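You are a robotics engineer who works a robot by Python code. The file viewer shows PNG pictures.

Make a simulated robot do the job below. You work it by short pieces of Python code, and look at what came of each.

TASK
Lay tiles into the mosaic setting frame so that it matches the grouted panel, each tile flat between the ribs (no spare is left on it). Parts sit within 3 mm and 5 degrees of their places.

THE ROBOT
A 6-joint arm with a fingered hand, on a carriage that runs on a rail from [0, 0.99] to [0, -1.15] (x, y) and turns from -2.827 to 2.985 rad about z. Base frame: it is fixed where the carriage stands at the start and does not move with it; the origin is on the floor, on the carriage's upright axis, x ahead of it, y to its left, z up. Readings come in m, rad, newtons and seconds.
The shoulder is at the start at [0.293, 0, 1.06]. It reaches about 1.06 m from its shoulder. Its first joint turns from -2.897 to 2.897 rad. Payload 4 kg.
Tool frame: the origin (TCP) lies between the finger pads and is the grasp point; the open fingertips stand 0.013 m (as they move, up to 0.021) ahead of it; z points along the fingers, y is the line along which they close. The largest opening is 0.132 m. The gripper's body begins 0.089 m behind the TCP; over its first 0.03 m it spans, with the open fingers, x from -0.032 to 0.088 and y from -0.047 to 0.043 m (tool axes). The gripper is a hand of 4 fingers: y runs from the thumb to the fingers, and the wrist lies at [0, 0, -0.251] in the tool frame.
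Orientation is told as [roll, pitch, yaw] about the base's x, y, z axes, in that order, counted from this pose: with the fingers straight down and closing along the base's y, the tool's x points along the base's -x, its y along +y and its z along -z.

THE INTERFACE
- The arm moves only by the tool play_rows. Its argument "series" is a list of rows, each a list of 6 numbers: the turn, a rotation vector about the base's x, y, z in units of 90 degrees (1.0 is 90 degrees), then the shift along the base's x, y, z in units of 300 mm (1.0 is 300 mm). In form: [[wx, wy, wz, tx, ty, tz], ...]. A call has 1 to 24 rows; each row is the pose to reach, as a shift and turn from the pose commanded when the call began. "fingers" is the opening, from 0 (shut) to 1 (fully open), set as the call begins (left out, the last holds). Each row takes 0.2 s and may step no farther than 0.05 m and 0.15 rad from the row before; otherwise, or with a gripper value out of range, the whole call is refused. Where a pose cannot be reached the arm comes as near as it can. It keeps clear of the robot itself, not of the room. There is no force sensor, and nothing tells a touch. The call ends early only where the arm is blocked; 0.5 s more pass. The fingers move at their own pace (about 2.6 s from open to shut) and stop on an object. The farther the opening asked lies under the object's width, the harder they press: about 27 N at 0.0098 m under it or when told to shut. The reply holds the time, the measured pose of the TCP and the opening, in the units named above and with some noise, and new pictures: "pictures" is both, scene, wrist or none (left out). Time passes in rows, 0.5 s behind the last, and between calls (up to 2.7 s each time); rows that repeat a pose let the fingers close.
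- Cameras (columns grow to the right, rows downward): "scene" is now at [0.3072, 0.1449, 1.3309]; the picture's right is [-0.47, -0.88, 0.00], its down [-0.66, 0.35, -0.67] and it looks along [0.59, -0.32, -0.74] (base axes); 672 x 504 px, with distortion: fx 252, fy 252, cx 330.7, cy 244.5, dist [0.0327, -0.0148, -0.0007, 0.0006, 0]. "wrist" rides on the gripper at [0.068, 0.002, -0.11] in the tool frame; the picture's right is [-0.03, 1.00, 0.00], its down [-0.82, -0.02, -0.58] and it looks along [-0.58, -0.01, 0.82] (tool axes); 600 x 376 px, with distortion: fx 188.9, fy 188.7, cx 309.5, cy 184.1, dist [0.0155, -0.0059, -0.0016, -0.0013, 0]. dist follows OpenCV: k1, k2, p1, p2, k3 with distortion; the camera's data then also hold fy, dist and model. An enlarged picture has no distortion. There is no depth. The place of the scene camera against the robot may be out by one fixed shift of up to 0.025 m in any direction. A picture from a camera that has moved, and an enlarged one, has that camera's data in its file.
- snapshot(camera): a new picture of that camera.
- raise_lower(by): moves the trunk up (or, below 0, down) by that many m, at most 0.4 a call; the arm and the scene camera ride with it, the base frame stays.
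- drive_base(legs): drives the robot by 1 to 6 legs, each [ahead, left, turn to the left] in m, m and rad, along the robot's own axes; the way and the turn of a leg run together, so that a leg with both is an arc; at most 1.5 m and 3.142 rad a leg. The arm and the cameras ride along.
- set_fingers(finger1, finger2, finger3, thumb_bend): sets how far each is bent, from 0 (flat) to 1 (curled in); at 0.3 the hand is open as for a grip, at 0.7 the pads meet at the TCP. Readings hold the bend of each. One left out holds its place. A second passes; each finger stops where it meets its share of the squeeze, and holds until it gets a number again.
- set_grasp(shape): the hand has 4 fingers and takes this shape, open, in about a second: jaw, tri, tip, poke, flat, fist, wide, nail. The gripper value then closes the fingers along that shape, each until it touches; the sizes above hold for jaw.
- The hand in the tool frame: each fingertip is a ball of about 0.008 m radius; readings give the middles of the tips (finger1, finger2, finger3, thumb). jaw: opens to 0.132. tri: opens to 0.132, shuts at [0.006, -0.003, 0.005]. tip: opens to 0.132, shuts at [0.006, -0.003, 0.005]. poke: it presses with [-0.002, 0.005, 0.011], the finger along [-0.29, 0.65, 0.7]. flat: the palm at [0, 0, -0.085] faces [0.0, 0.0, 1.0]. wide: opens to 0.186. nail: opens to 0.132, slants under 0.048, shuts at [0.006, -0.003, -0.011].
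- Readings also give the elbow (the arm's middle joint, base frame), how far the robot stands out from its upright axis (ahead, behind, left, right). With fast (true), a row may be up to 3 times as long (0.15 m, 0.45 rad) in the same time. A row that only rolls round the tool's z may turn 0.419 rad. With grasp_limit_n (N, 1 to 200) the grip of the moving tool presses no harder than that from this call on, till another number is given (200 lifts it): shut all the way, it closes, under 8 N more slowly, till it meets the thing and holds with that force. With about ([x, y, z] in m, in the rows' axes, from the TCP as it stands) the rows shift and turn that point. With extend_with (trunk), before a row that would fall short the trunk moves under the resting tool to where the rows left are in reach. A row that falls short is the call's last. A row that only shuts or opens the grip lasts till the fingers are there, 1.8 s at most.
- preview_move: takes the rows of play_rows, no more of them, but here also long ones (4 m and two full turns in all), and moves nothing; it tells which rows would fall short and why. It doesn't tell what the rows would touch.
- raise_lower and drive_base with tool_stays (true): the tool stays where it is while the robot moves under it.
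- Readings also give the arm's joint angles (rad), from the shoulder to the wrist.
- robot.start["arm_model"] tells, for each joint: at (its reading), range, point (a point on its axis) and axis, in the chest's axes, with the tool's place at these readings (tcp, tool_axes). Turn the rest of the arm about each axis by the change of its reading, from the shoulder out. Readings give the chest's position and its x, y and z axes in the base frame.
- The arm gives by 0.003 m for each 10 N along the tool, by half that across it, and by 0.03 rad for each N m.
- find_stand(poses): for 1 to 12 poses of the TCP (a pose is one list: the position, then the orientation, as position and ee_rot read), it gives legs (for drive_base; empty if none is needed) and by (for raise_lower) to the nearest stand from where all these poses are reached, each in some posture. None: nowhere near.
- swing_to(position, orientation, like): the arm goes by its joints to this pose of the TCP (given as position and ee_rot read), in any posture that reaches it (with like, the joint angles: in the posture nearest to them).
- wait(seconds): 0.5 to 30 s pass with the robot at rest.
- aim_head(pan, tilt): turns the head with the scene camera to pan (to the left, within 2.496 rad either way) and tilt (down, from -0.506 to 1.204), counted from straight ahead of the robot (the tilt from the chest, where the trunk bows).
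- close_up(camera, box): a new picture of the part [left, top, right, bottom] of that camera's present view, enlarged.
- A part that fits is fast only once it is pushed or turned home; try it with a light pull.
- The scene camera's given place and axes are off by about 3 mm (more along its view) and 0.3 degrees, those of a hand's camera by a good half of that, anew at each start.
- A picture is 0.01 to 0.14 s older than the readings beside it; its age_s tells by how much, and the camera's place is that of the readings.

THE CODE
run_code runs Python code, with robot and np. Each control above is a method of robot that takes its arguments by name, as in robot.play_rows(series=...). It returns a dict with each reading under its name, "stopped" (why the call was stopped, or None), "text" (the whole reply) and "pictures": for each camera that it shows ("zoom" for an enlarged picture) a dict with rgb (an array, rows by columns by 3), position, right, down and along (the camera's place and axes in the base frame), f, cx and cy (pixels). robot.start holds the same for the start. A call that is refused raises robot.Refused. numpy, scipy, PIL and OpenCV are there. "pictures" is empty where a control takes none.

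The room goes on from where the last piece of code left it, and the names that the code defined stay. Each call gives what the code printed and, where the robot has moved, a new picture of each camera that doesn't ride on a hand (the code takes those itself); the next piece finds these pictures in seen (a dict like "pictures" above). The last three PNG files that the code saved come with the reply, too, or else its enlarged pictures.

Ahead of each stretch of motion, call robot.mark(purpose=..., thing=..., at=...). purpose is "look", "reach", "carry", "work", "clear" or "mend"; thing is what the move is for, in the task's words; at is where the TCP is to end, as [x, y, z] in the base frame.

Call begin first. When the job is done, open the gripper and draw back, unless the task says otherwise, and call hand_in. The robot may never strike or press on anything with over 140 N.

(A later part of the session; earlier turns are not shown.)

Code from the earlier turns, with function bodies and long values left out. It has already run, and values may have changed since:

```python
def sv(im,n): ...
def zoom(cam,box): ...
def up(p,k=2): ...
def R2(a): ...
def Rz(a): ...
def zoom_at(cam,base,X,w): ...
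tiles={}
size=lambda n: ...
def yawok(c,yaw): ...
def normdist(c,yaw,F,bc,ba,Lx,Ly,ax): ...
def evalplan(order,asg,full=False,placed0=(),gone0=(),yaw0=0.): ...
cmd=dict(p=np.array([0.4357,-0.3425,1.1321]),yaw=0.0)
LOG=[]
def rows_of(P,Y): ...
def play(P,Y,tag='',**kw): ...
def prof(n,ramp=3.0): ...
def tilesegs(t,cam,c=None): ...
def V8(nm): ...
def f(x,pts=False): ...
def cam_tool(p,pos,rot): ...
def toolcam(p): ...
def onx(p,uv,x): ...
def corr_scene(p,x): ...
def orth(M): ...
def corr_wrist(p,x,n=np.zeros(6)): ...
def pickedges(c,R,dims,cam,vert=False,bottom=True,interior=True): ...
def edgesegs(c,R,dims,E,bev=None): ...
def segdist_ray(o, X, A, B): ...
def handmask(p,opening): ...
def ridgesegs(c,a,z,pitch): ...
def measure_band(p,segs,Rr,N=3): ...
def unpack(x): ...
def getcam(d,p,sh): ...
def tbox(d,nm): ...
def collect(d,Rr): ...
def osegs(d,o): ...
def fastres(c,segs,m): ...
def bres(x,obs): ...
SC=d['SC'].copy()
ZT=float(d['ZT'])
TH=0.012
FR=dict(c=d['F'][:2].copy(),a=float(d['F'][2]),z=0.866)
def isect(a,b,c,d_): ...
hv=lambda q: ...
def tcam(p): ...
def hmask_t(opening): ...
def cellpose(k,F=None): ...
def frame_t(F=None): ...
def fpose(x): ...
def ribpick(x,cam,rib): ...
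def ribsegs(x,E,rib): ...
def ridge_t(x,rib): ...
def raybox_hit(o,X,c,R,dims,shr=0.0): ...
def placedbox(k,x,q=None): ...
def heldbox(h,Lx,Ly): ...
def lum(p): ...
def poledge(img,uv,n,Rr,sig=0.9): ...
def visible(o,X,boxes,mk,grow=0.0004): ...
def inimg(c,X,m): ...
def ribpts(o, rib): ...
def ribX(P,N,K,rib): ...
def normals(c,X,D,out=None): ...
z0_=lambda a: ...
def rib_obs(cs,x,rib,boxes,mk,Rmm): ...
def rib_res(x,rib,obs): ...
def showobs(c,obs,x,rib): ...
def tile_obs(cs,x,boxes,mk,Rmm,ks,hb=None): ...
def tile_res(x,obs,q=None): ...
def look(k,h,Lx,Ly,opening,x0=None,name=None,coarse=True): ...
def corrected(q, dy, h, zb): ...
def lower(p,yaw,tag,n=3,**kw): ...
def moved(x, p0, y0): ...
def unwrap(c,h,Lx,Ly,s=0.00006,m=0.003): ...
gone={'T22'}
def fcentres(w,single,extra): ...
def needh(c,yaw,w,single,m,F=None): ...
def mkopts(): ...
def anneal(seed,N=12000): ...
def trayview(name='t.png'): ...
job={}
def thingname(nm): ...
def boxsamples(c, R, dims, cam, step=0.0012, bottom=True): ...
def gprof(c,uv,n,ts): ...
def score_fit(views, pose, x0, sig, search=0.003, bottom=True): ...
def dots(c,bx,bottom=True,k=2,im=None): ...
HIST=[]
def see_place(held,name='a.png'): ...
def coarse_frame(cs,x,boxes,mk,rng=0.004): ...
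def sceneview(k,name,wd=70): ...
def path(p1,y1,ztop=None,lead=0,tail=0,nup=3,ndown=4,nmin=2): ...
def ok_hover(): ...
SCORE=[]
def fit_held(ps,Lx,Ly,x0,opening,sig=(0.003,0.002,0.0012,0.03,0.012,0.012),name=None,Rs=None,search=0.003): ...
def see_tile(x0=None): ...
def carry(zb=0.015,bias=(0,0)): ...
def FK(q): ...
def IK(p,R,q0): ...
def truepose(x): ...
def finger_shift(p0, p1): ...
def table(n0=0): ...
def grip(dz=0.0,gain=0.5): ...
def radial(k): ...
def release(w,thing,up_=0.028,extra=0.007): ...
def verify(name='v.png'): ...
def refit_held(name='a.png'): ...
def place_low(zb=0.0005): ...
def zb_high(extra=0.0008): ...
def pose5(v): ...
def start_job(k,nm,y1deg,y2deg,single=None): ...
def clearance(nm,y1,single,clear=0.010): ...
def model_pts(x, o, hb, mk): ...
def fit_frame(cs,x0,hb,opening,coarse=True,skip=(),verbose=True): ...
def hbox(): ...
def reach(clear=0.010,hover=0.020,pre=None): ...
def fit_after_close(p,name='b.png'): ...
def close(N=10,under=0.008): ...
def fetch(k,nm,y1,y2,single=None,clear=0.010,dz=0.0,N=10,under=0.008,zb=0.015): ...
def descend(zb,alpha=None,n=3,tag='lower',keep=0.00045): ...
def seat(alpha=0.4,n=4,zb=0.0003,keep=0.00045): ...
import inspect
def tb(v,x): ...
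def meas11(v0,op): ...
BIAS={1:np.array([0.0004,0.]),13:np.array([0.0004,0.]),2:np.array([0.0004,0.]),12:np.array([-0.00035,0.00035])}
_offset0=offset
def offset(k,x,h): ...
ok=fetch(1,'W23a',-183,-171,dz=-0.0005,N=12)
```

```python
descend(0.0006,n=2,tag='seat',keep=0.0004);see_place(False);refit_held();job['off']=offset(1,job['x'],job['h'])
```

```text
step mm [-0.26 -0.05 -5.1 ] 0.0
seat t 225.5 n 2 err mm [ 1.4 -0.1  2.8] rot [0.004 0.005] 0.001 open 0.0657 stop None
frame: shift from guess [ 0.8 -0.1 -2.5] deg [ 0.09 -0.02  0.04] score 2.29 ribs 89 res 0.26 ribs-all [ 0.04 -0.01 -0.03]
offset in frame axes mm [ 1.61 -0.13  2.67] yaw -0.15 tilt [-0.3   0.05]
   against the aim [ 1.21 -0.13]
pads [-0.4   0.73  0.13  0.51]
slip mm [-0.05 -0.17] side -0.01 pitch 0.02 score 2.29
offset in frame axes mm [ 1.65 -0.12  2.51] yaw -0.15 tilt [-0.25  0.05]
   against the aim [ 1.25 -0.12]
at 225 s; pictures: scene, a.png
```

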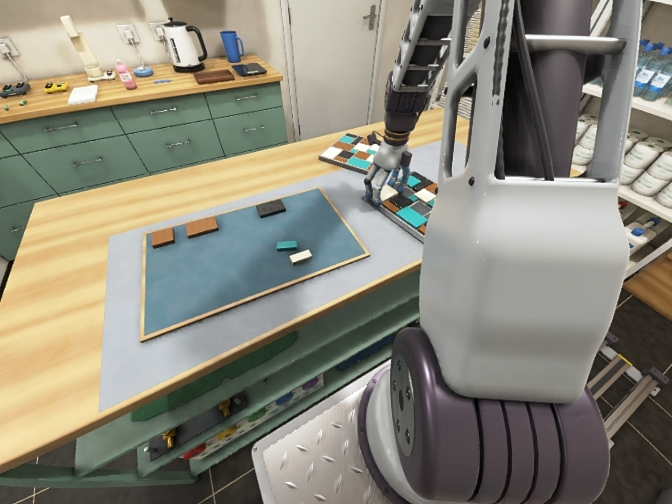

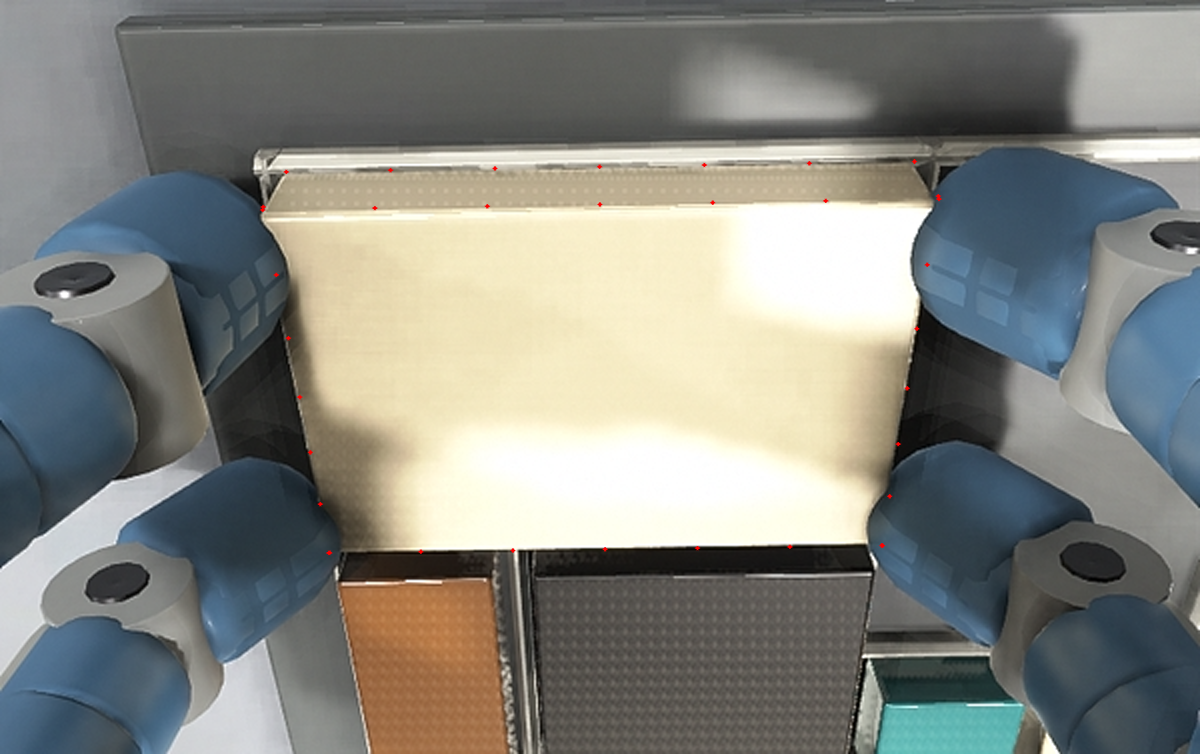

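```python
d=R2(FR['a'])@np.array([-0.0012,0.])
r=lower(cmd['p']+np.r_[d,0.0003],cmd['yaw'],'seat',n=1);see_place(False);refit_held();job['off']=offset(1,job['x'],job['h'])
```

```text
seat t 225.9 n 1 err mm [ 0.6 -0.1 -0.3] rot [0.002 0.003] 0.001 open 0.0658 stop None
frame: shift from guess [-1.   0.5  2.7] deg [-0.03  0.   -0.03] score 2.31 ribs 98 res 0.3 ribs-all [-0.01  0.01  0.02]
offset in frame axes mm [-0.59  0.43  0.15] yaw -0.11 tilt [-0.28  0.05]
   against the aim [-0.99  0.43]
pads [0.06 0.51 0.19 0.58]
slip mm [0.01 0.21] side 0.03 pitch 0.07 score 2.49
offset in frame axes mm [-0.59  0.4   0.36] yaw -0.11 tilt [-0.33  0.05]
   against the aim [-0.99  0.4 ]
at 226 s; pictures: scene, a.png
```

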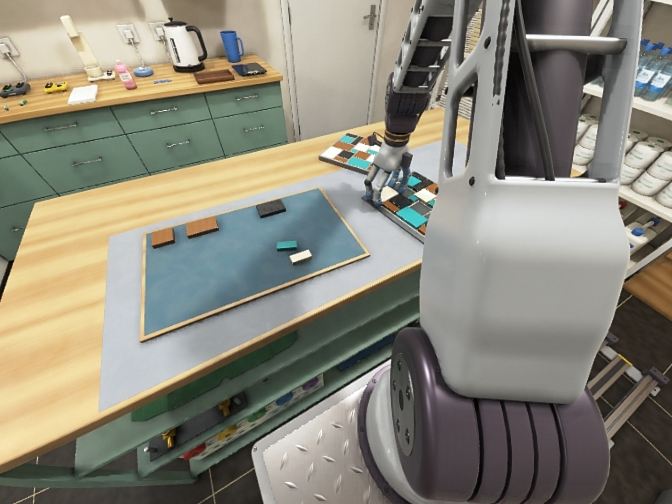

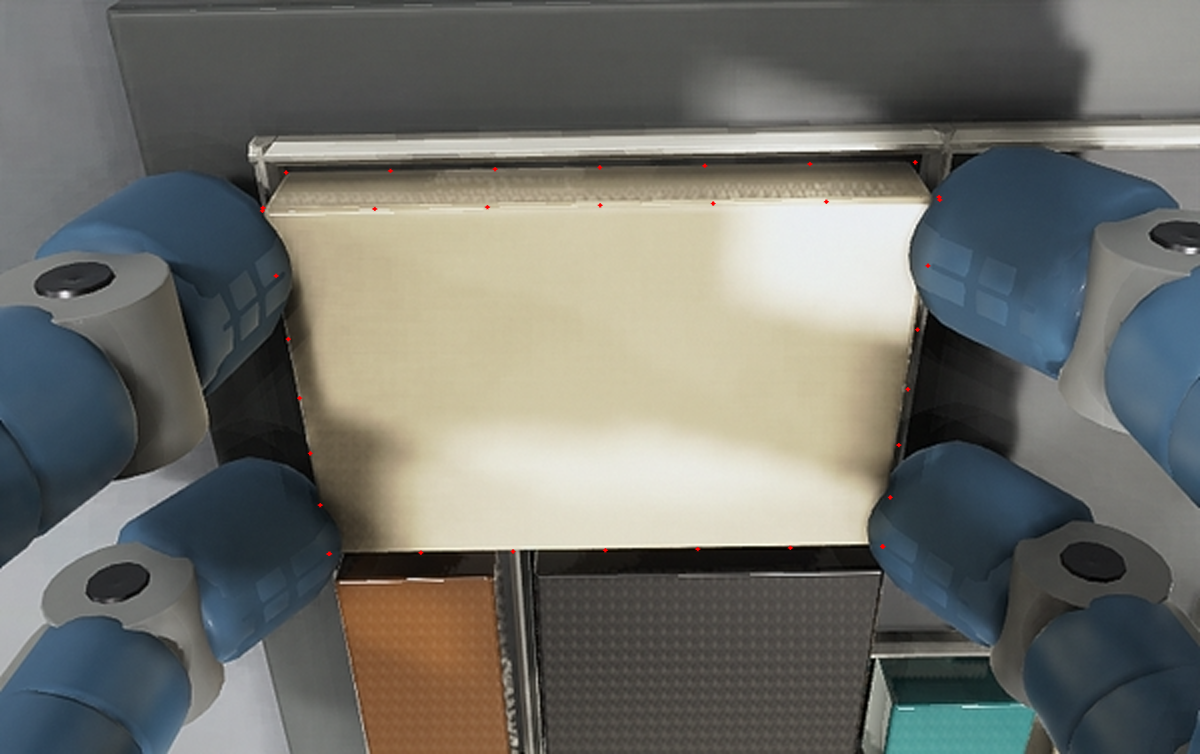

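```python
release(job['w'],job['thing']);verify()
```

```text
release t 228.0 n 4 err mm [ 0.9 -0.2  0.1] rot [0.002 0.   ] 0.0 open 0.0772 stop None
frame: shift from guess [ 0.  -0.4 -0.7] deg [ 0.03 -0.08  0.08] score 2.35 ribs 145 res 0.22 ribs-all [ 0.35  0.05 -0.03]
cell 1 tile at mm [-0.79  0.75] deg 0.08 score 2.3
at 228 s; pictures: scene, v.png, s.png
```

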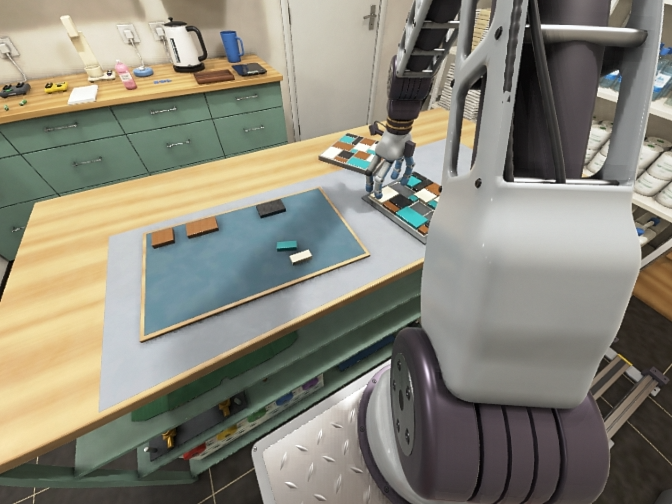

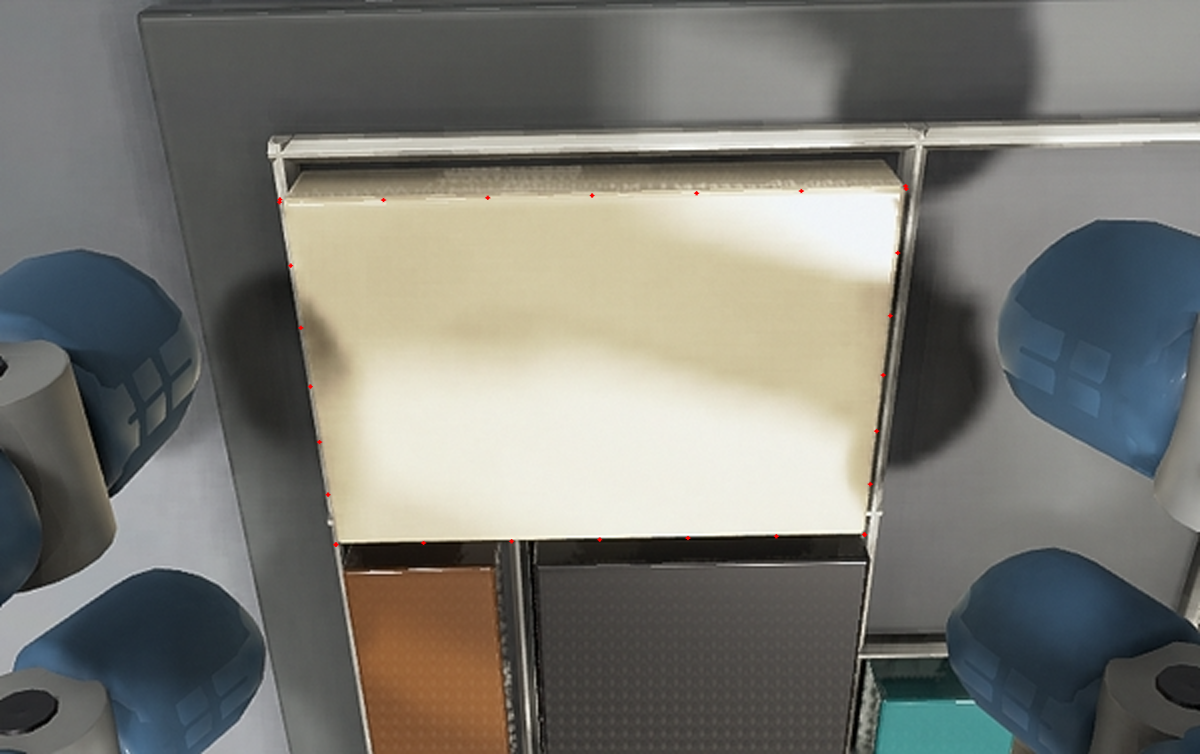

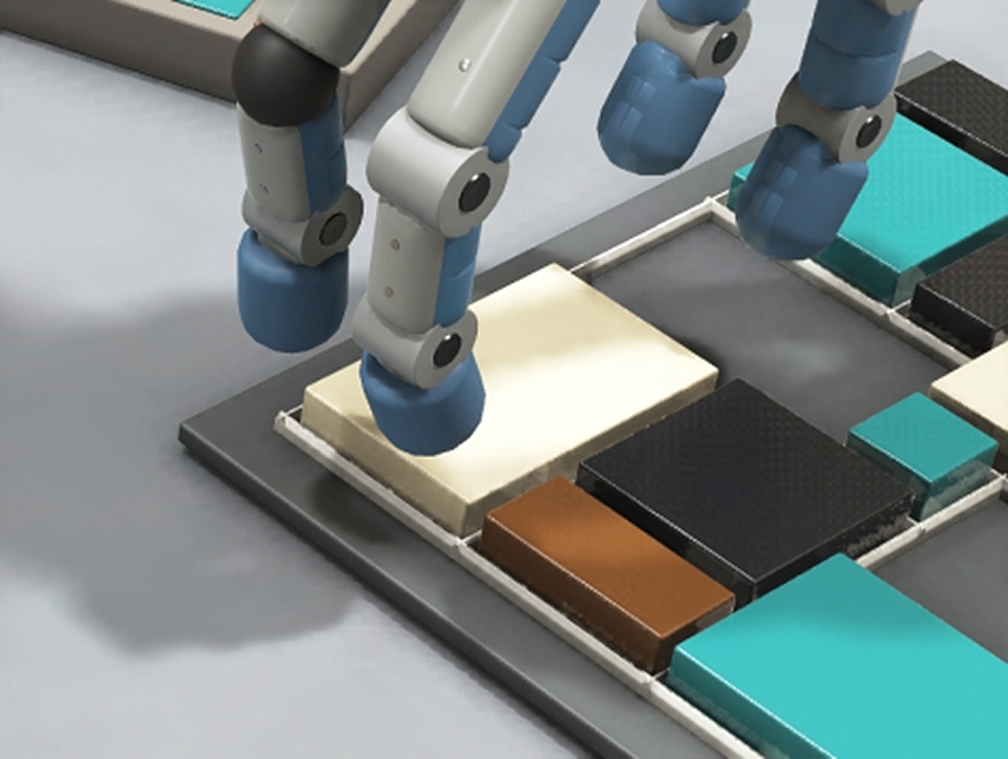

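```python
ok=fetch(13,'W12',-183,-171,True);print(ok)
```

```text
reach t 230.5 n 11 err mm [-1.2 -0.1  1.2] rot [-0.001  0.002] -0.0 open 0.0561 stop None
held mm [-20.72   0.94 -26.11] deg [0.11 0.   0.01] score 2.21
down t 231.5 n 3 err mm [ 0.2 -0.5  2.7] rot [-0.003  0.002] -0.003 open 0.0561 stop None
held mm [-19.05   1.77  -7.44] deg [ 0.09  0.   -0.  ] score 2.18
close t 232.8 n 1 err mm [ 0.2 -0.5  3.2] rot [-0.003  0.004] -0.003 open 0.0362 stop None
[[0.0178, 0.0272, 0.005], [-0.0181, 0.0156, 0.0019], [-0.0182, -0.0153, 0.0019], [0.0177, -0.0272, 0.0048]]
held mm [-19.03   1.32  -6.97] deg [ 0.09  0.   -0.  ] score 2.19
carry t 236.2 n 15 err mm [ 1.7 -1.4  0.9] rot [-0.004 -0.001] -0.004 open 0.0381 stop None
frame: shift from guess [ 0.2 -0.6  0.6] deg [0.24 0.22 0.03] score 2.14 ribs 113 res 0.32 ribs-all [-0.01 -0.04 -0.17]
offset in frame axes mm [ 0.44 -0.58 14.56] yaw -0.24 tilt [ 0.03 -0.22]
   against the aim [ 0.04 -0.58]
pads [ 0.27 -1.28]
slip mm [-0.04 -3.69] side 0.0 pitch 0.35 score 0.56
offset in frame axes mm [ 0.54 -0.56 10.87] yaw -0.24 tilt [-0.33 -0.22]
   against the aim [ 0.14 -0.56]
True
at 236 s; pictures: scene, h.png, b.png, a.png
```

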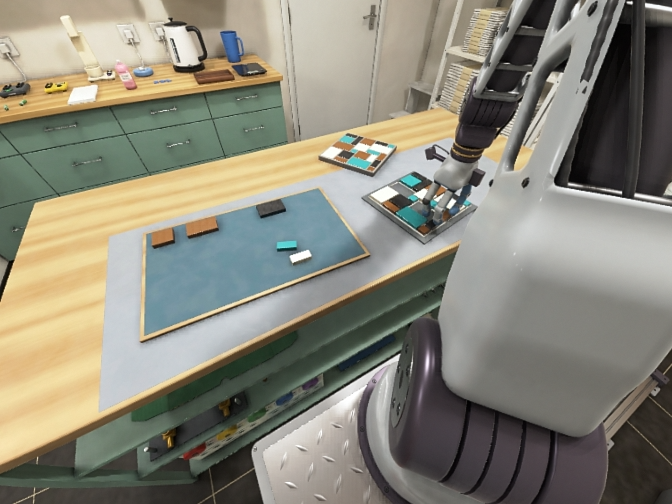

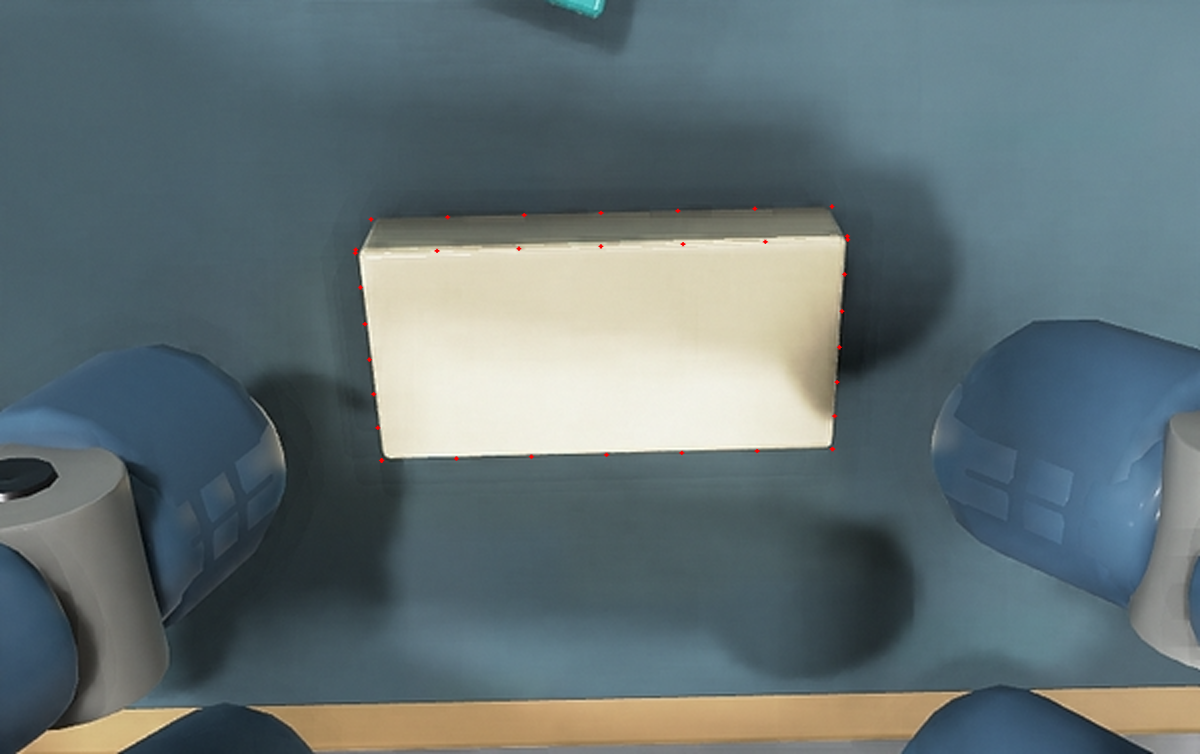

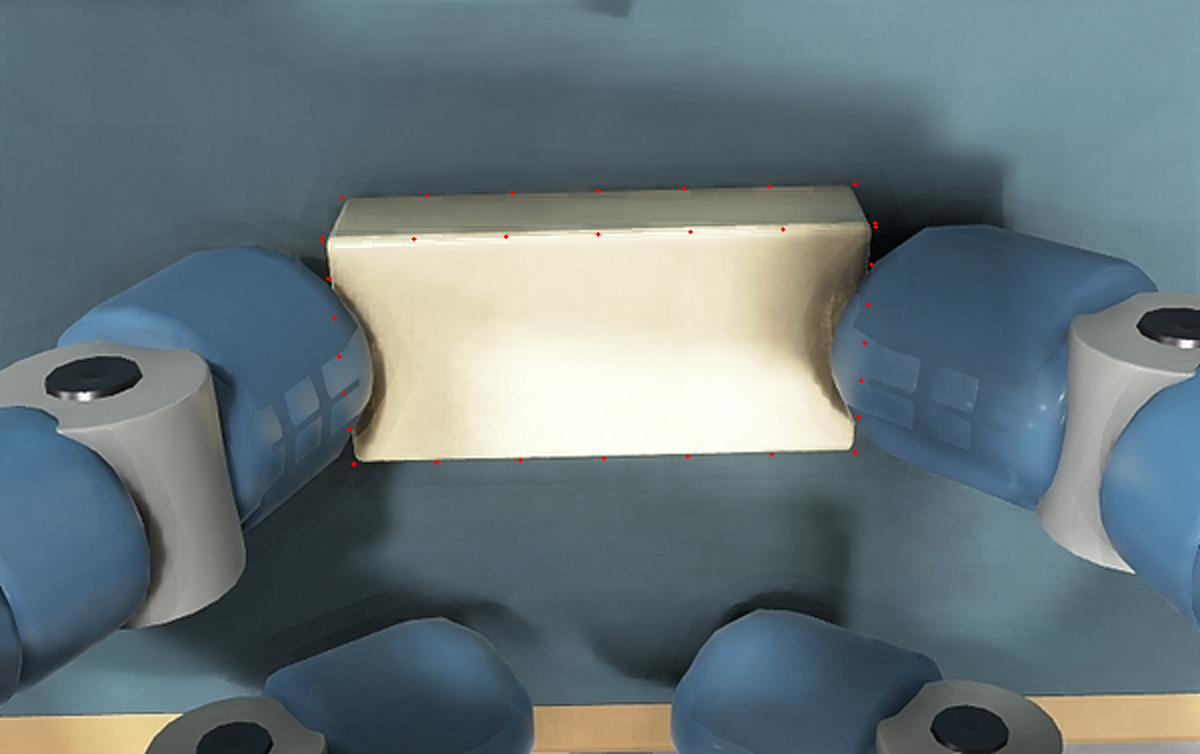

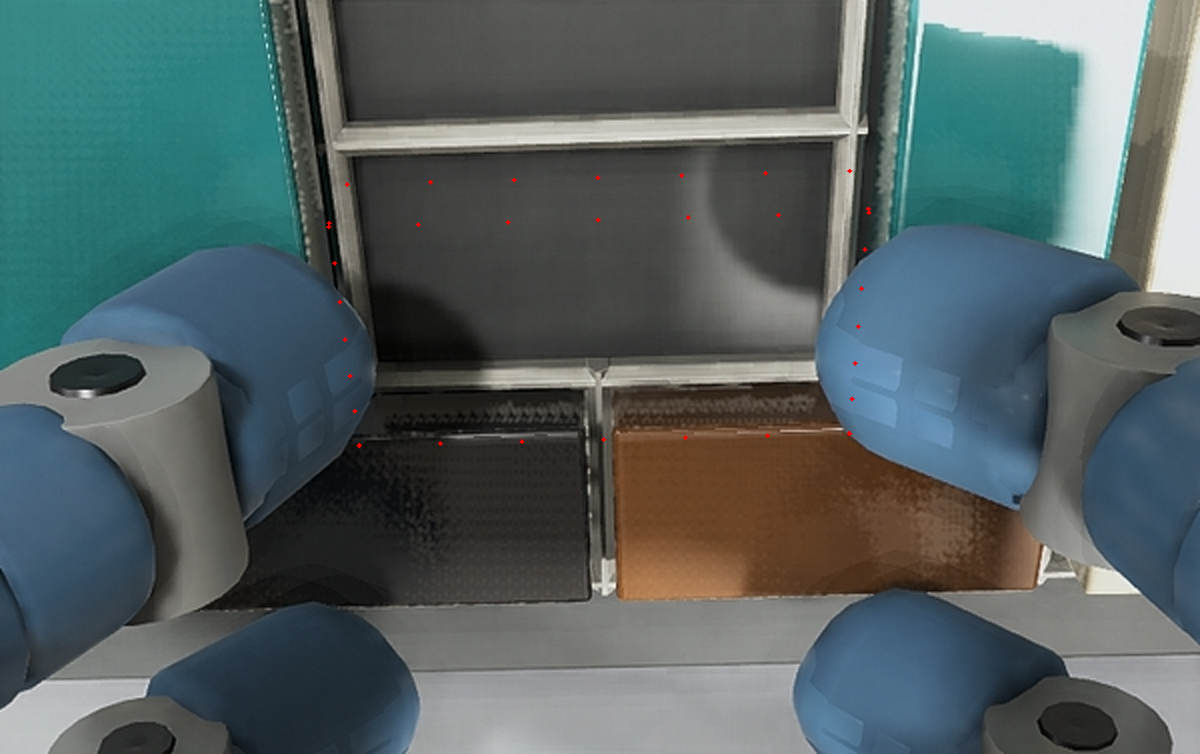

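```python
c=tcam(job['z0'])
def back(c,u,v,z):
    d=c['along']+c['right']*(u-c['cx'])/c['f']+c['down']*(v-c['cy'])/c['f'];return c['position']+d*(z-c['position'][2])/d[2]
sv(up(job['z0'],2),'b.png')
zf=-0.00744-0.012
for u,v in((50,357),(50,372),(300,352),(300,368),(560,347),(560,362)):
    print(u,v,[(back(c,u,v,zf+hh)[:2]*1000).round(1) for hh in(0,0.004,0.008)])
for l in LOG[-4:]: print(l[0],l[1],l[3]['position'],l[3]['joint angles'],l[3]['fingertips'])
print([ (l[0],round((l[3]['position'][2]-l[1][2])*1000,1)) for l in LOG if l[0]=='down'])
print({k:(np.round(t['c'],4),round(t['a'],3)) for k,t in tiles.items() if k not in gone})
base=corr_scene(robot.snapshot(camera='scene')['pictures']['scene'],SC)
zc=corr_scene(zoom_at('scene',base,tiles['W12']['c'],80),SC)
t=tiles['W12'];sv(dots(zc,(np.r_[t['c'][:2],ZT],Rz(t['a']),(size(t['nx']),size(t['ny']),TH))),'s.png')
```

```text
50 357 [array([ 28.6, -56.9]), array([ 25.6, -55. ]), array([ 22.6, -53.2])]
50 372 [array([ 32.9, -57.8]), array([ 29.8, -56. ]), array([ 26.7, -54.1])]
300 352 [array([28.6,  0.3]), array([25.6,  0.3]), array([22.6,  0.4])]
300 368 [array([33.2,  0.2]), array([30.1,  0.2]), array([27. ,  0.3])]
560 347 [array([28.7, 59.1]), array([25.7, 57.3]), array([22.7, 55.6])]
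560 362 [array([33. , 59.9]), array([29.8, 58.1]), array([26.7, 56.3])]
reach [0.64455593 0.02130888 0.90538543] [0.6434, 0.0212, 0.9066] [-0.059, 0.216, 0.0, 2.409, 0.0, 0.513, 1.682] [[0.0184, 0.036, 0.0049], [-0.0181, 0.0362, 0.0051], [-0.0179, -0.0361, 0.0057], [0.0183, -0.0357, 0.0056]]
down [0.64540672 0.02112506 0.88538543] [0.6456, 0.0206, 0.8881] [-0.058, 0.267, 0.0, 2.416, 0.007, 0.457, 1.676] [[0.0184, 0.036, 0.0049], [-0.0181, 0.0362, 0.0051], [-0.0179, -0.0361, 0.0057], [0.0183, -0.0357, 0.0056]]
close [0.64540672 0.02112506 0.88538543] [0.6456, 0.0206, 0.8886] [-0.058, 0.265, 0.0, 2.416, 0.007, 0.457, 1.676] [[0.0178, 0.0272, 0.005], [-0.0181, 0.0156, 0.0019], [-0.0182, -0.0153, 0.0019], [0.0177, -0.0272, 0.0048]]
carry [ 0.61530314 -0.34839288  0.899967  ] [0.617, -0.3498, 0.9009] [0.826, 0.442, 0.0, 2.047, 0.002, 0.658, 0.592] [[0.0181, 0.0277, 0.0054], [-0.0172, 0.0264, 0.0051], [-0.0183, -0.0271, 0.005], [0.0177, -0.0272, 0.0048]]
[('down', np.float64(-0.3)), ('down', np.float64(1.2)), ('down', np.float64(-0.2)), ('down', np.float64(1.0)), ('down', np.float64(-0.1)), ('down', np.float64(-0.9)), ('down', np.float64(0.5)), ('down', np.float64(-0.2)), ('down', np.float64(0.5)), ('down', np.float64(0.5)), ('down', np.float64(-0.4)), ('down', np.float64(0.3)), ('down', np.float64(0.3)), ('down', np.float64(-0.2)), ('down', np.float64(-0.2)), ('down', np.float64(-0.1)), ('down', np.float64(1.2)), ('down', np.float64(2.7))]
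{'Br22a': (array([0.8747, 0.2878, 0.8796]), -0.052), 'Br23': (array([0.87  , 0.1994, 0.8796]), -0.049), 'K23': (array([0.861 , 0.0227, 0.8796]), -0.051), 'T12b': (array([0.7107, 0.0353, 0.8796]), -0.386), 'W12': (array([0.6635, 0.0196, 0.8796]), -0.052)}
at 236 s; pictures: b.png, s.png
```

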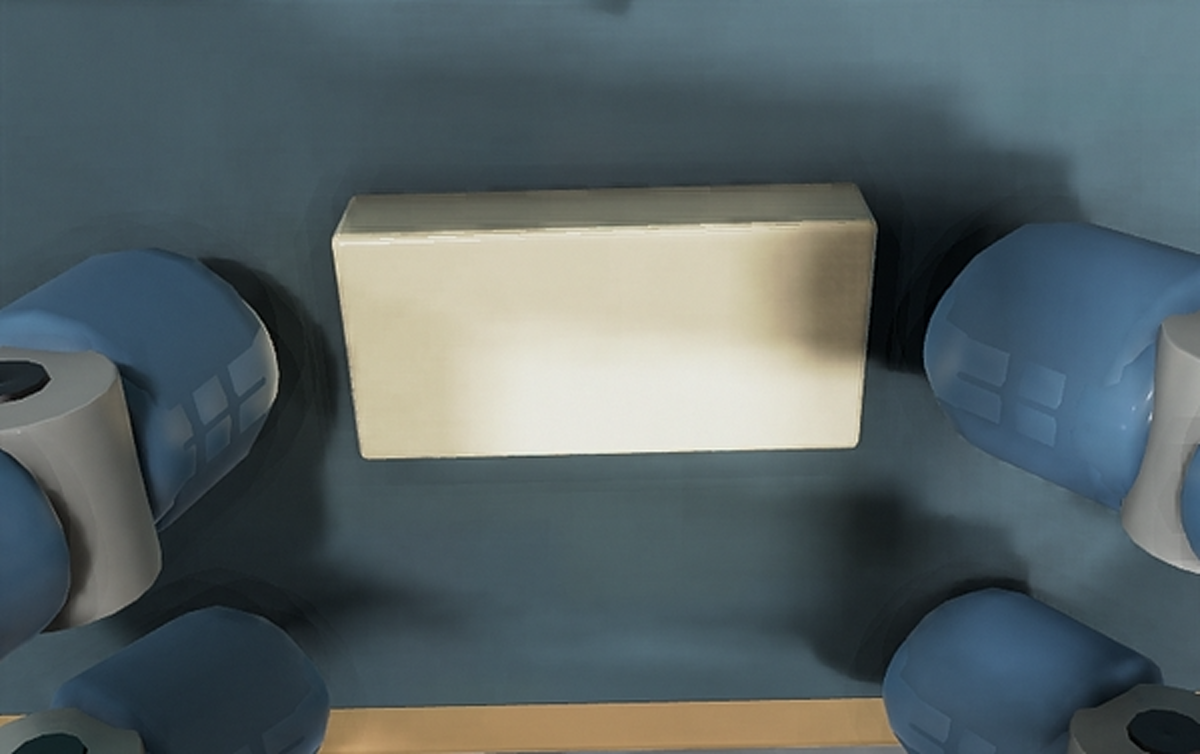

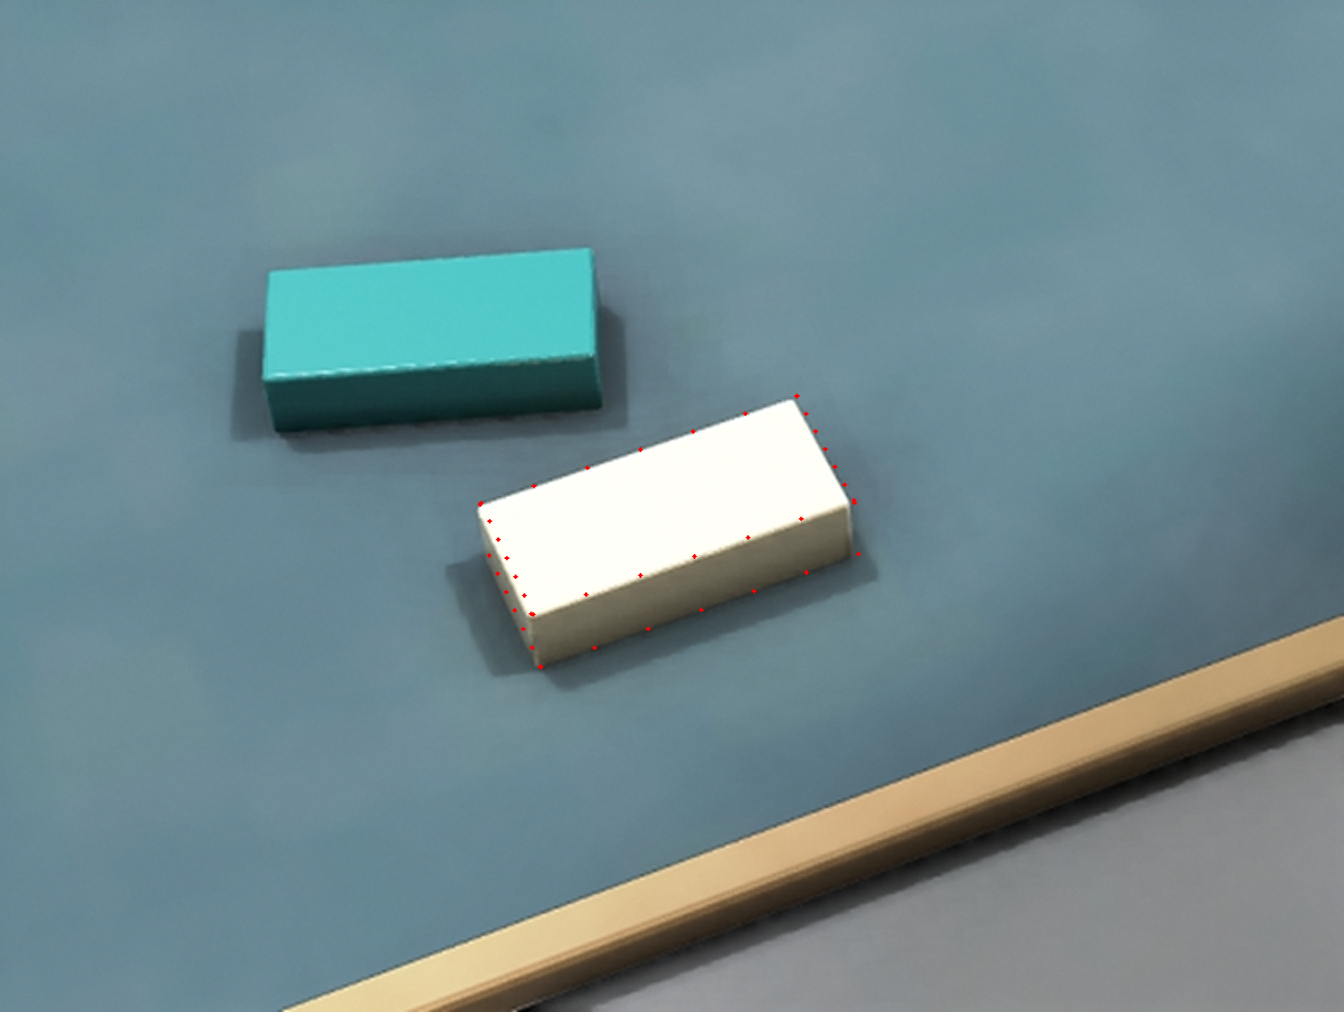

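```python
am=robot.start['arm_model'];print([ (j['range']) for j in am['joints']] if 'joints' in am else am)
print(LOG[-3][3]['text'])
for l in LOG:
    if l[0]=='down': print(np.round(l[1],4),round(np.degrees(l[2])),((np.array(l[3]['position'])-l[1])*1000).round(1),l[3]['joint angles'])
for l in LOG:
    if l[0]=='close': print(l[3]['opening'],l[3]['fingertips'])
```

```text
{'at': [1.17373, -0.07767, 0.0, 2.02703, 0.0, 1.19223, -2.74453], 'range': [[-2.86234, 2.86234], [-1.46608, 2.05949], [0.0, 0.0], [0.03491, 2.56563], [-2.86234, 2.86234], [-2.00713, 2.00713], [-3.00197, 3.00197]], 'point': [[0.0, 0.0, -0.1625], [0.0, 0.0, 0.0], [-0.0038, 0.0091, 0.1268], [0.0027, -0.0065, 0.4258], [0.0517, -0.1232, 0.4186], [0.1436, -0.3423, 0.3241], [0.1436, -0.3423, 0.2541]], 'axis': [[0.0, 0.0, -1.0], [0.9222, 0.3867, 0.0], [0.0, 0.0, 0.0], [0.9222, 0.3867, 0.0], [0.3594, -0.8569, -0.3695], [0.9222, 0.3868, 0.0], [0.0, -0.0001, -1.0]], 'slides': [False, False, False, False, False, False, False], 'tcp': [0.1436, -0.3423, 0.0728], 'tool_axes': [[-1.0, 0.0, 0.0], [0.0, 1.0, -0.0001], [0.0, -0.0001, -1.0]]}
t: 231.5
position: [0.6456, 0.0206, 0.8881]
ee_rot: [-0.003, 0.002, 3.087]
opening: 0.0561
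shape: jaw
bend: [0.53, 0.53, 0.53, 0.53]
fingertips: [[0.0184, 0.036, 0.0049], [-0.0181, 0.0362, 0.0051], [-0.0179, -0.0361, 0.0057], [0.0183, -0.0357, 0.0056]]
joint angles: [-0.058, 0.267, 0.0, 2.416, 0.007, 0.457, 1.676]
elbow: [0.4409, 0.0096, 1.4562]
joints allow a turn about the tool's z of: [1.222, -4.712]
trunk travel left (down, up): [-0.375, 0.253]
robot x, y, heading: [-0.0014, -0.0023, -0.001]
stands out: [0.741, 0.3, 1.22, 1.38]
chest position: [0.2921, -0.0002, 1.0593]
chest axes: [[1.0, 0.0, -0.0001], [0.0, 1.0, 0.0], [0.0001, 0.0, 1.0]]
head pan, tilt: [-0.492, 0.838]
[ 0.8494 -0.0955  0.8835] -5 [ 1.6 -1.3 -0.3] [0.171, 0.621, 0.0, 1.766, 0.0, 0.754, -1.648]
[0.6703 0.1447 0.8849] -93 [-0.1  0.2  1.2] [-0.368, 0.353, 0.0, 2.269, 0.0, 0.524, 0.415]
[0.7204 0.1176 0.8851] -93 [ 2.4  0.4 -0.2] [-0.265, 0.417, 0.0, 2.15, 0.003, 0.574, 0.309]
[0.8645 0.1092 0.8852] -183 [0.2 0.5 1. ] [-0.187, 0.646, 0.0, 1.707, 0.002, 0.785, 1.805]
[0.6484 0.0843 0.8844] -183 [-0.3  2.6 -0.1] [-0.232, 0.297, 0.0, 2.381, 0.007, 0.468, 1.843]
[ 0.6572 -0.0588  0.8844] -176 [ 2.1 -0.5 -0.9] [0.157, 0.302, 0.0, 2.368, -0.009, 0.473, 1.354]
[0.6774 0.2978 0.8851] -93 [-0.1  0.3  0.5] [-0.66, 0.48, 0.0, 2.033, -0.003, 0.625, 0.714]
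[0.7052 0.1811 0.8844] -135 [ 0.4  0.2 -0.2] [-0.415, 0.424, 0.0, 2.138, -0.003, 0.578, 1.213]
[0.7267 0.2126 0.8844] -93 [2.9 1.  0.5] [-0.456, 0.48, 0.0, 2.035, 0.0, 0.625, 0.503]
[ 0.7755 -0.0872  0.8854] -93 [ 2.1 -0.3  0.5] [0.178, 0.492, 0.0, 2.009, -0.003, 0.642, -0.12]
[ 0.7124 -0.0487  0.8857] -93 [ 1.9  1.8 -0.4] [0.113, 0.38, 0.0, 2.22, 0.003, 0.539, -0.068]
[0.73   0.2758 0.8854] -93 [ 1.8 -0.9  0.3] [-0.56, 0.534, 0.0, 1.927, 0.002, 0.681, 0.611]
[0.7671 0.0793 0.8849] -183 [-1.2  0.8  0.3] [-0.166, 0.475, 0.0, 2.046, 0.002, 0.621, 1.782]
[0.6737 0.2227 0.8854] -93 [ 1.1 -0.4 -0.2] [-0.524, 0.41, 0.0, 2.164, 0.003, 0.567, 0.574]
[ 0.7798 -0.012   0.8854] -93 [ 0.4  0.8 -0.2] [0.024, 0.485, 0.0, 2.025, 0.002, 0.635, 0.024]
[0.7952 0.2783 0.8849] -93 [ 0.7  1.  -0.1] [-0.504, 0.637, 0.0, 1.731, 0.002, 0.775, 0.553]
[0.7895 0.1794 0.8849] -183 [-0.3  0.7  1.2] [-0.346, 0.55, 0.0, 1.897, 0.0, 0.688, 1.967]
[0.6454 0.0211 0.8854] -183 [ 0.2 -0.5  2.7] [-0.058, 0.267, 0.0, 2.416, 0.007, 0.457, 1.676]
0.0426 [[0.0182, 0.0284, 0.0049], [-0.0171, 0.028, 0.0055], [-0.0176, -0.0296, 0.005], [0.0175, -0.0293, 0.0051]]
0.0209 [[0.0183, 0.0141, 0.0047], [-0.0183, 0.0151, 0.0039], [-0.0185, -0.0164, 0.0042], [0.0183, -0.0173, 0.0037]]
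0.0174 [[0.018, 0.0168, 0.0048], [-0.0174, 0.0158, 0.005], [-0.0183, -0.0151, 0.0049], [0.0179, -0.0156, 0.005]]
0.0419 [[0.0188, 0.0294, 0.0045], [-0.0176, 0.0294, 0.0052], [-0.0181, -0.0278, 0.0053], [0.0183, -0.0279, 0.0044]]
0.0158 [[0.0177, 0.0165, 0.0055], [-0.0176, 0.006, 0.0007], [-0.0177, -0.0077, 0.0016], [0.0174, -0.0141, 0.0051]]
0.0364 [[0.0173, 0.0289, 0.0044], [-0.0177, 0.0148, 0.0018], [-0.0184, -0.0151, 0.0024], [0.0179, -0.0281, 0.0055]]
0.0178 [[0.0179, 0.0173, 0.005], [-0.0179, 0.0161, 0.0052], [-0.0185, -0.0169, 0.0048], [0.0181, -0.0148, 0.0047]]
0.016 [[0.0173, 0.0161, 0.0049], [-0.0178, 0.004, 0.0007], [-0.0178, -0.0071, 0.0018], [0.0186, -0.0154, 0.0048]]
0.0155 [[0.018, 0.0159, 0.0052], [-0.0184, 0.0042, 0.0011], [-0.0183, -0.0067, 0.0025], [0.019, -0.0154, 0.0051]]
0.0428 [[0.0188, 0.028, 0.0052], [-0.018, 0.0279, 0.0054], [-0.0184, -0.0296, 0.0055], [0.0177, -0.0293, 0.0048]]
0.0184 [[0.0175, 0.0167, 0.0035], [-0.0181, 0.0159, 0.0048], [-0.0179, -0.0163, 0.0059], [0.0176, -0.0154, 0.0046]]
0.0142 [[0.0177, 0.0175, 0.0047], [-0.0183, 0.0063, 0.001], [-0.0176, -0.0057, 0.0012], [0.0185, -0.0144, 0.005]]
0.0558 [[0.018, 0.0408, 0.0054], [-0.0178, 0.0209, 0.0039], [-0.0181, -0.0218, 0.0025], [0.0189, -0.0403, 0.0049]]
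0.0164 [[0.0181, 0.0178, 0.0048], [-0.0182, 0.0172, 0.0054], [-0.0182, -0.0149, 0.0053], [0.0179, -0.0151, 0.0051]]
0.042 [[0.0172, 0.0285, 0.0051], [-0.0182, 0.0293, 0.0058], [-0.0189, -0.0282, 0.0055], [0.0183, -0.028, 0.005]]
0.0422 [[0.0174, 0.0283, 0.0053], [-0.0181, 0.0278, 0.0056], [-0.018, -0.0279, 0.0055], [0.0187, -0.0281, 0.0047]]
0.0654 [[0.0182, 0.0412, 0.0045], [-0.0179, 0.0407, 0.0048], [-0.0178, -0.0413, 0.0049], [0.017, -0.0403, 0.0047]]
0.0362 [[0.0178, 0.0272, 0.005], [-0.0181, 0.0156, 0.0019], [-0.0182, -0.0153, 0.0019], [0.0177, -0.0272, 0.0048]]
at 236 s; pictures: none, as the robot has not moved
```

```python
exec(inspect.getsource(reach).replace("pre=None):","pre=None,purpose='reach'):").replace("purpose='reach',thing","purpose=purpose,thing"))
HIST.pop()
start_job(13,'W12',-183,-171,True);reach(0.010,purpose='mend')
if ok_hover():
    dz=-0.0012+0.5*(job['h'][2]+0.0252);print('dz',dz);grip(dz)
    print(job['hpre']);sv(dots(tcam(job['z0']),heldbox(job['hpre'],job['l'],job['w'])),'b.png')
```

```text
reach t 238.9 n 12 err mm [1.9 2.4 0.6] rot [0.003 0.005] 0.001 open 0.055 stop None
held mm [-19.02   3.48 -25.53] deg [ 0.17  0.   -0.  ] score 2.19
dz -0.0013642922446535594
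down t 240.0 n 3 err mm [ 0.3  1.6 -0.7] rot [-0.003  0.004] 0.0 open 0.055 stop None
held mm [-19.33   0.91  -3.22] deg [ 0.01 -0.   -0.01] score 2.2
[-0.01933007  0.00090619 -0.00321552  0.00009455 -0.00003212 -0.0001786 ]
at 240 s; pictures: scene, h.png, b.png
```

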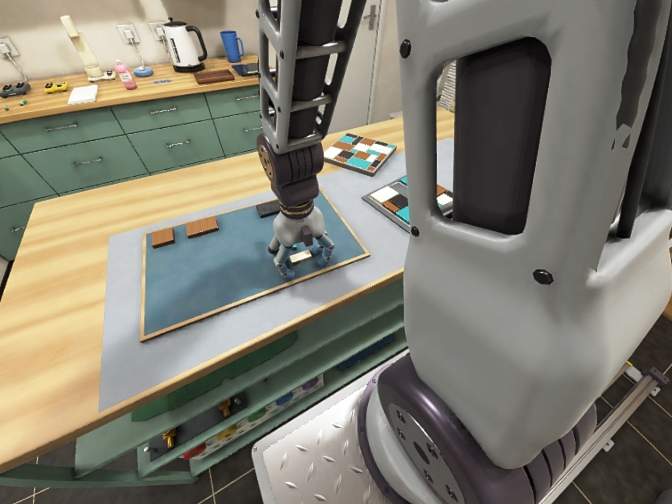

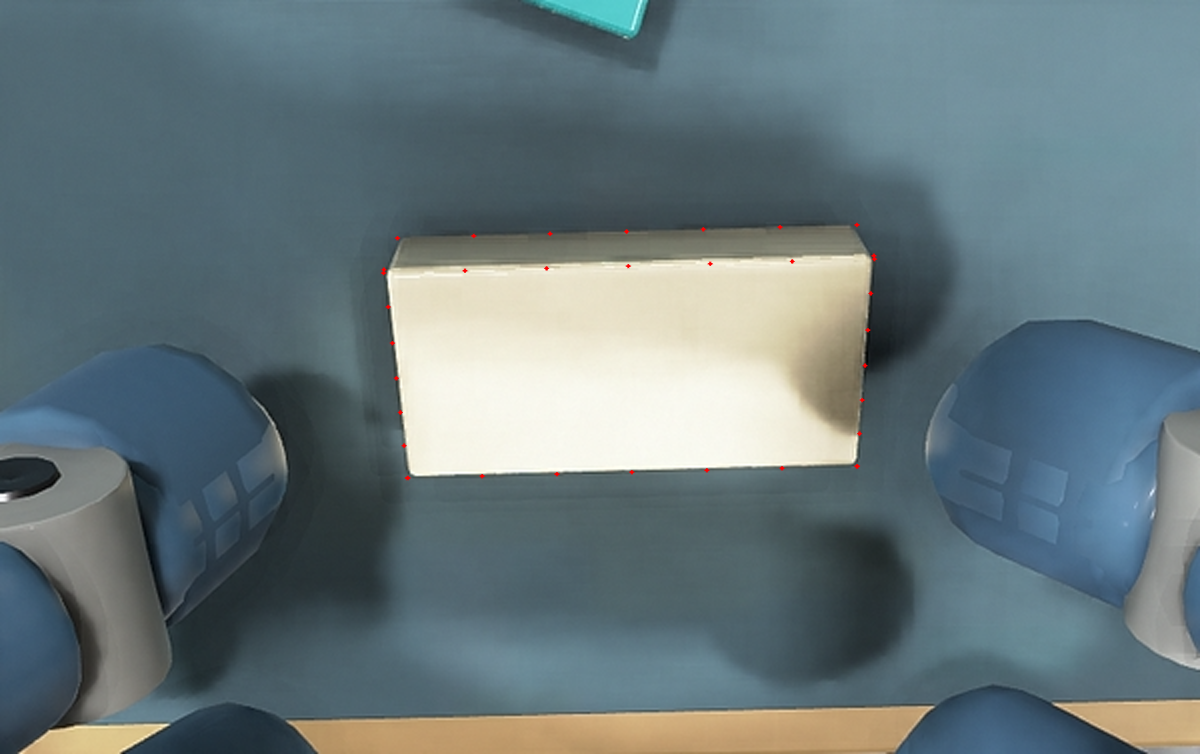

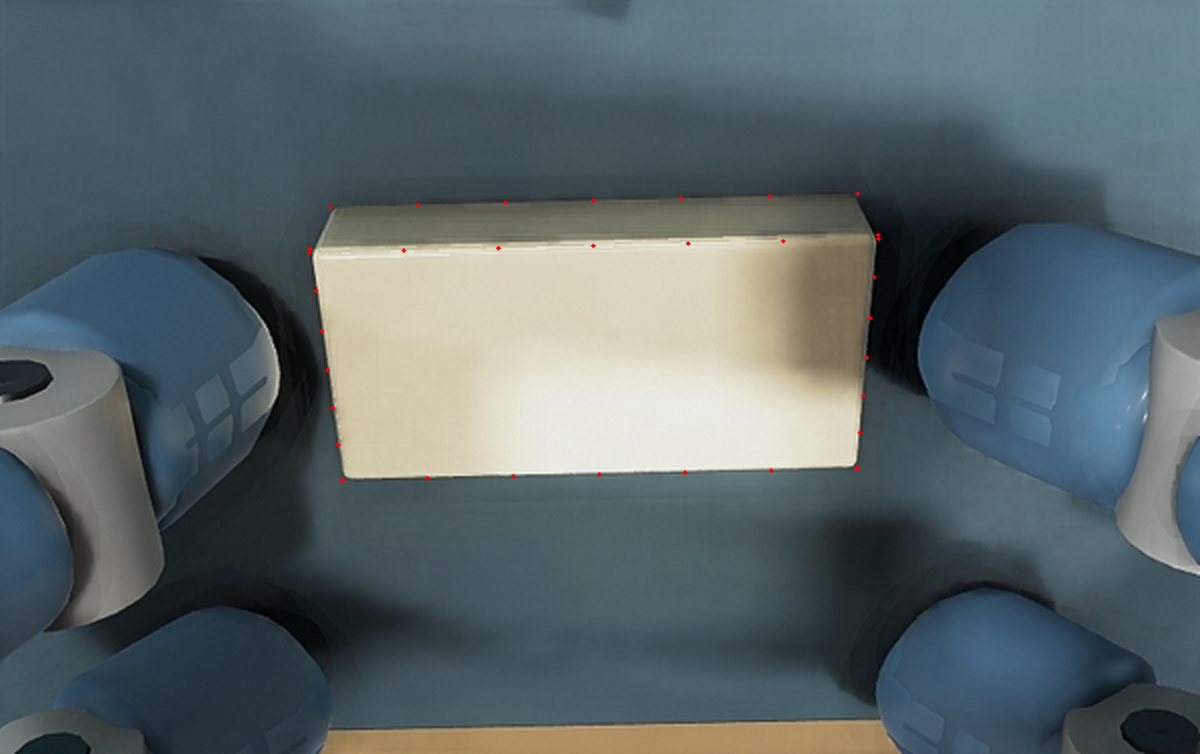

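```python
r=lower(cmd['p']+[0,0,0.0014],cmd['yaw'],'down',n=1);job['z0']=zoom('wrist',hbox())
job['hpre']=fit_held([job['z0']],job['l'],job['w'],job['hpre']-[0,0,0.0014,0,0,0],job['open'],sig=(0.004,0.004,0.0012,0.05,0.002,0.002))
h=job['hpre']
if -0.0059<h[2] and abs(h[0]+0.019)<0.0016:
    close(10,0.008)
    if SCORE[-1]>1.5 and job['h'][2]>-0.0058:
        carry(0.015,bias=0.0002*radial(13));refit_held();job['off']=offset(job['k'],job['x'],job['h'])
```

```text
down t 240.6 n 1 err mm [ 1.5 -0.1  1.1] rot [-0.003  0.004] -0.001 open 0.055 stop None
held mm [-19.82  -0.01  -4.44] deg [ 0.   -0.   -0.02] score 2.28
close t 241.9 n 1 err mm [ 1.  -0.8 -0.3] rot [-0.003  0.004] 0.0 open 0.0362 stop None
[[0.0182, 0.029, 0.0053], [-0.0175, 0.0135, 0.0012], [-0.0175, -0.015, 0.0017], [0.0183, -0.0286, 0.005]]
held mm [-19.99   1.15  -4.26] deg [ 0.09  0.01 -0.04] score 2.12
carry t 245.4 n 15 err mm [0.8 0.7 0. ] rot [ 0.    -0.004] 0.0 open 0.0372 stop None
frame: shift from guess [0.4 1.3 1.2] deg [ 0.06 -0.01  0.08] score 2.16 ribs 104 res 0.23 ribs-all [ 0.01 -0.04  0.02]
offset in frame axes mm [ 0.52  1.16 13.92] yaw -0.06 tilt [0.12 0.02]
   against the aim [0.12 1.16]
pads [-0.13  0.71]
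slip mm [-0.03 -0.93] side 0.29 pitch -0.08 score 2.43
offset in frame axes mm [ 0.54  0.87 13.  ] yaw -0.06 tilt [0.17 0.02]
   against the aim [0.14 0.87]
at 245 s; pictures: scene, b.png, a.png
```

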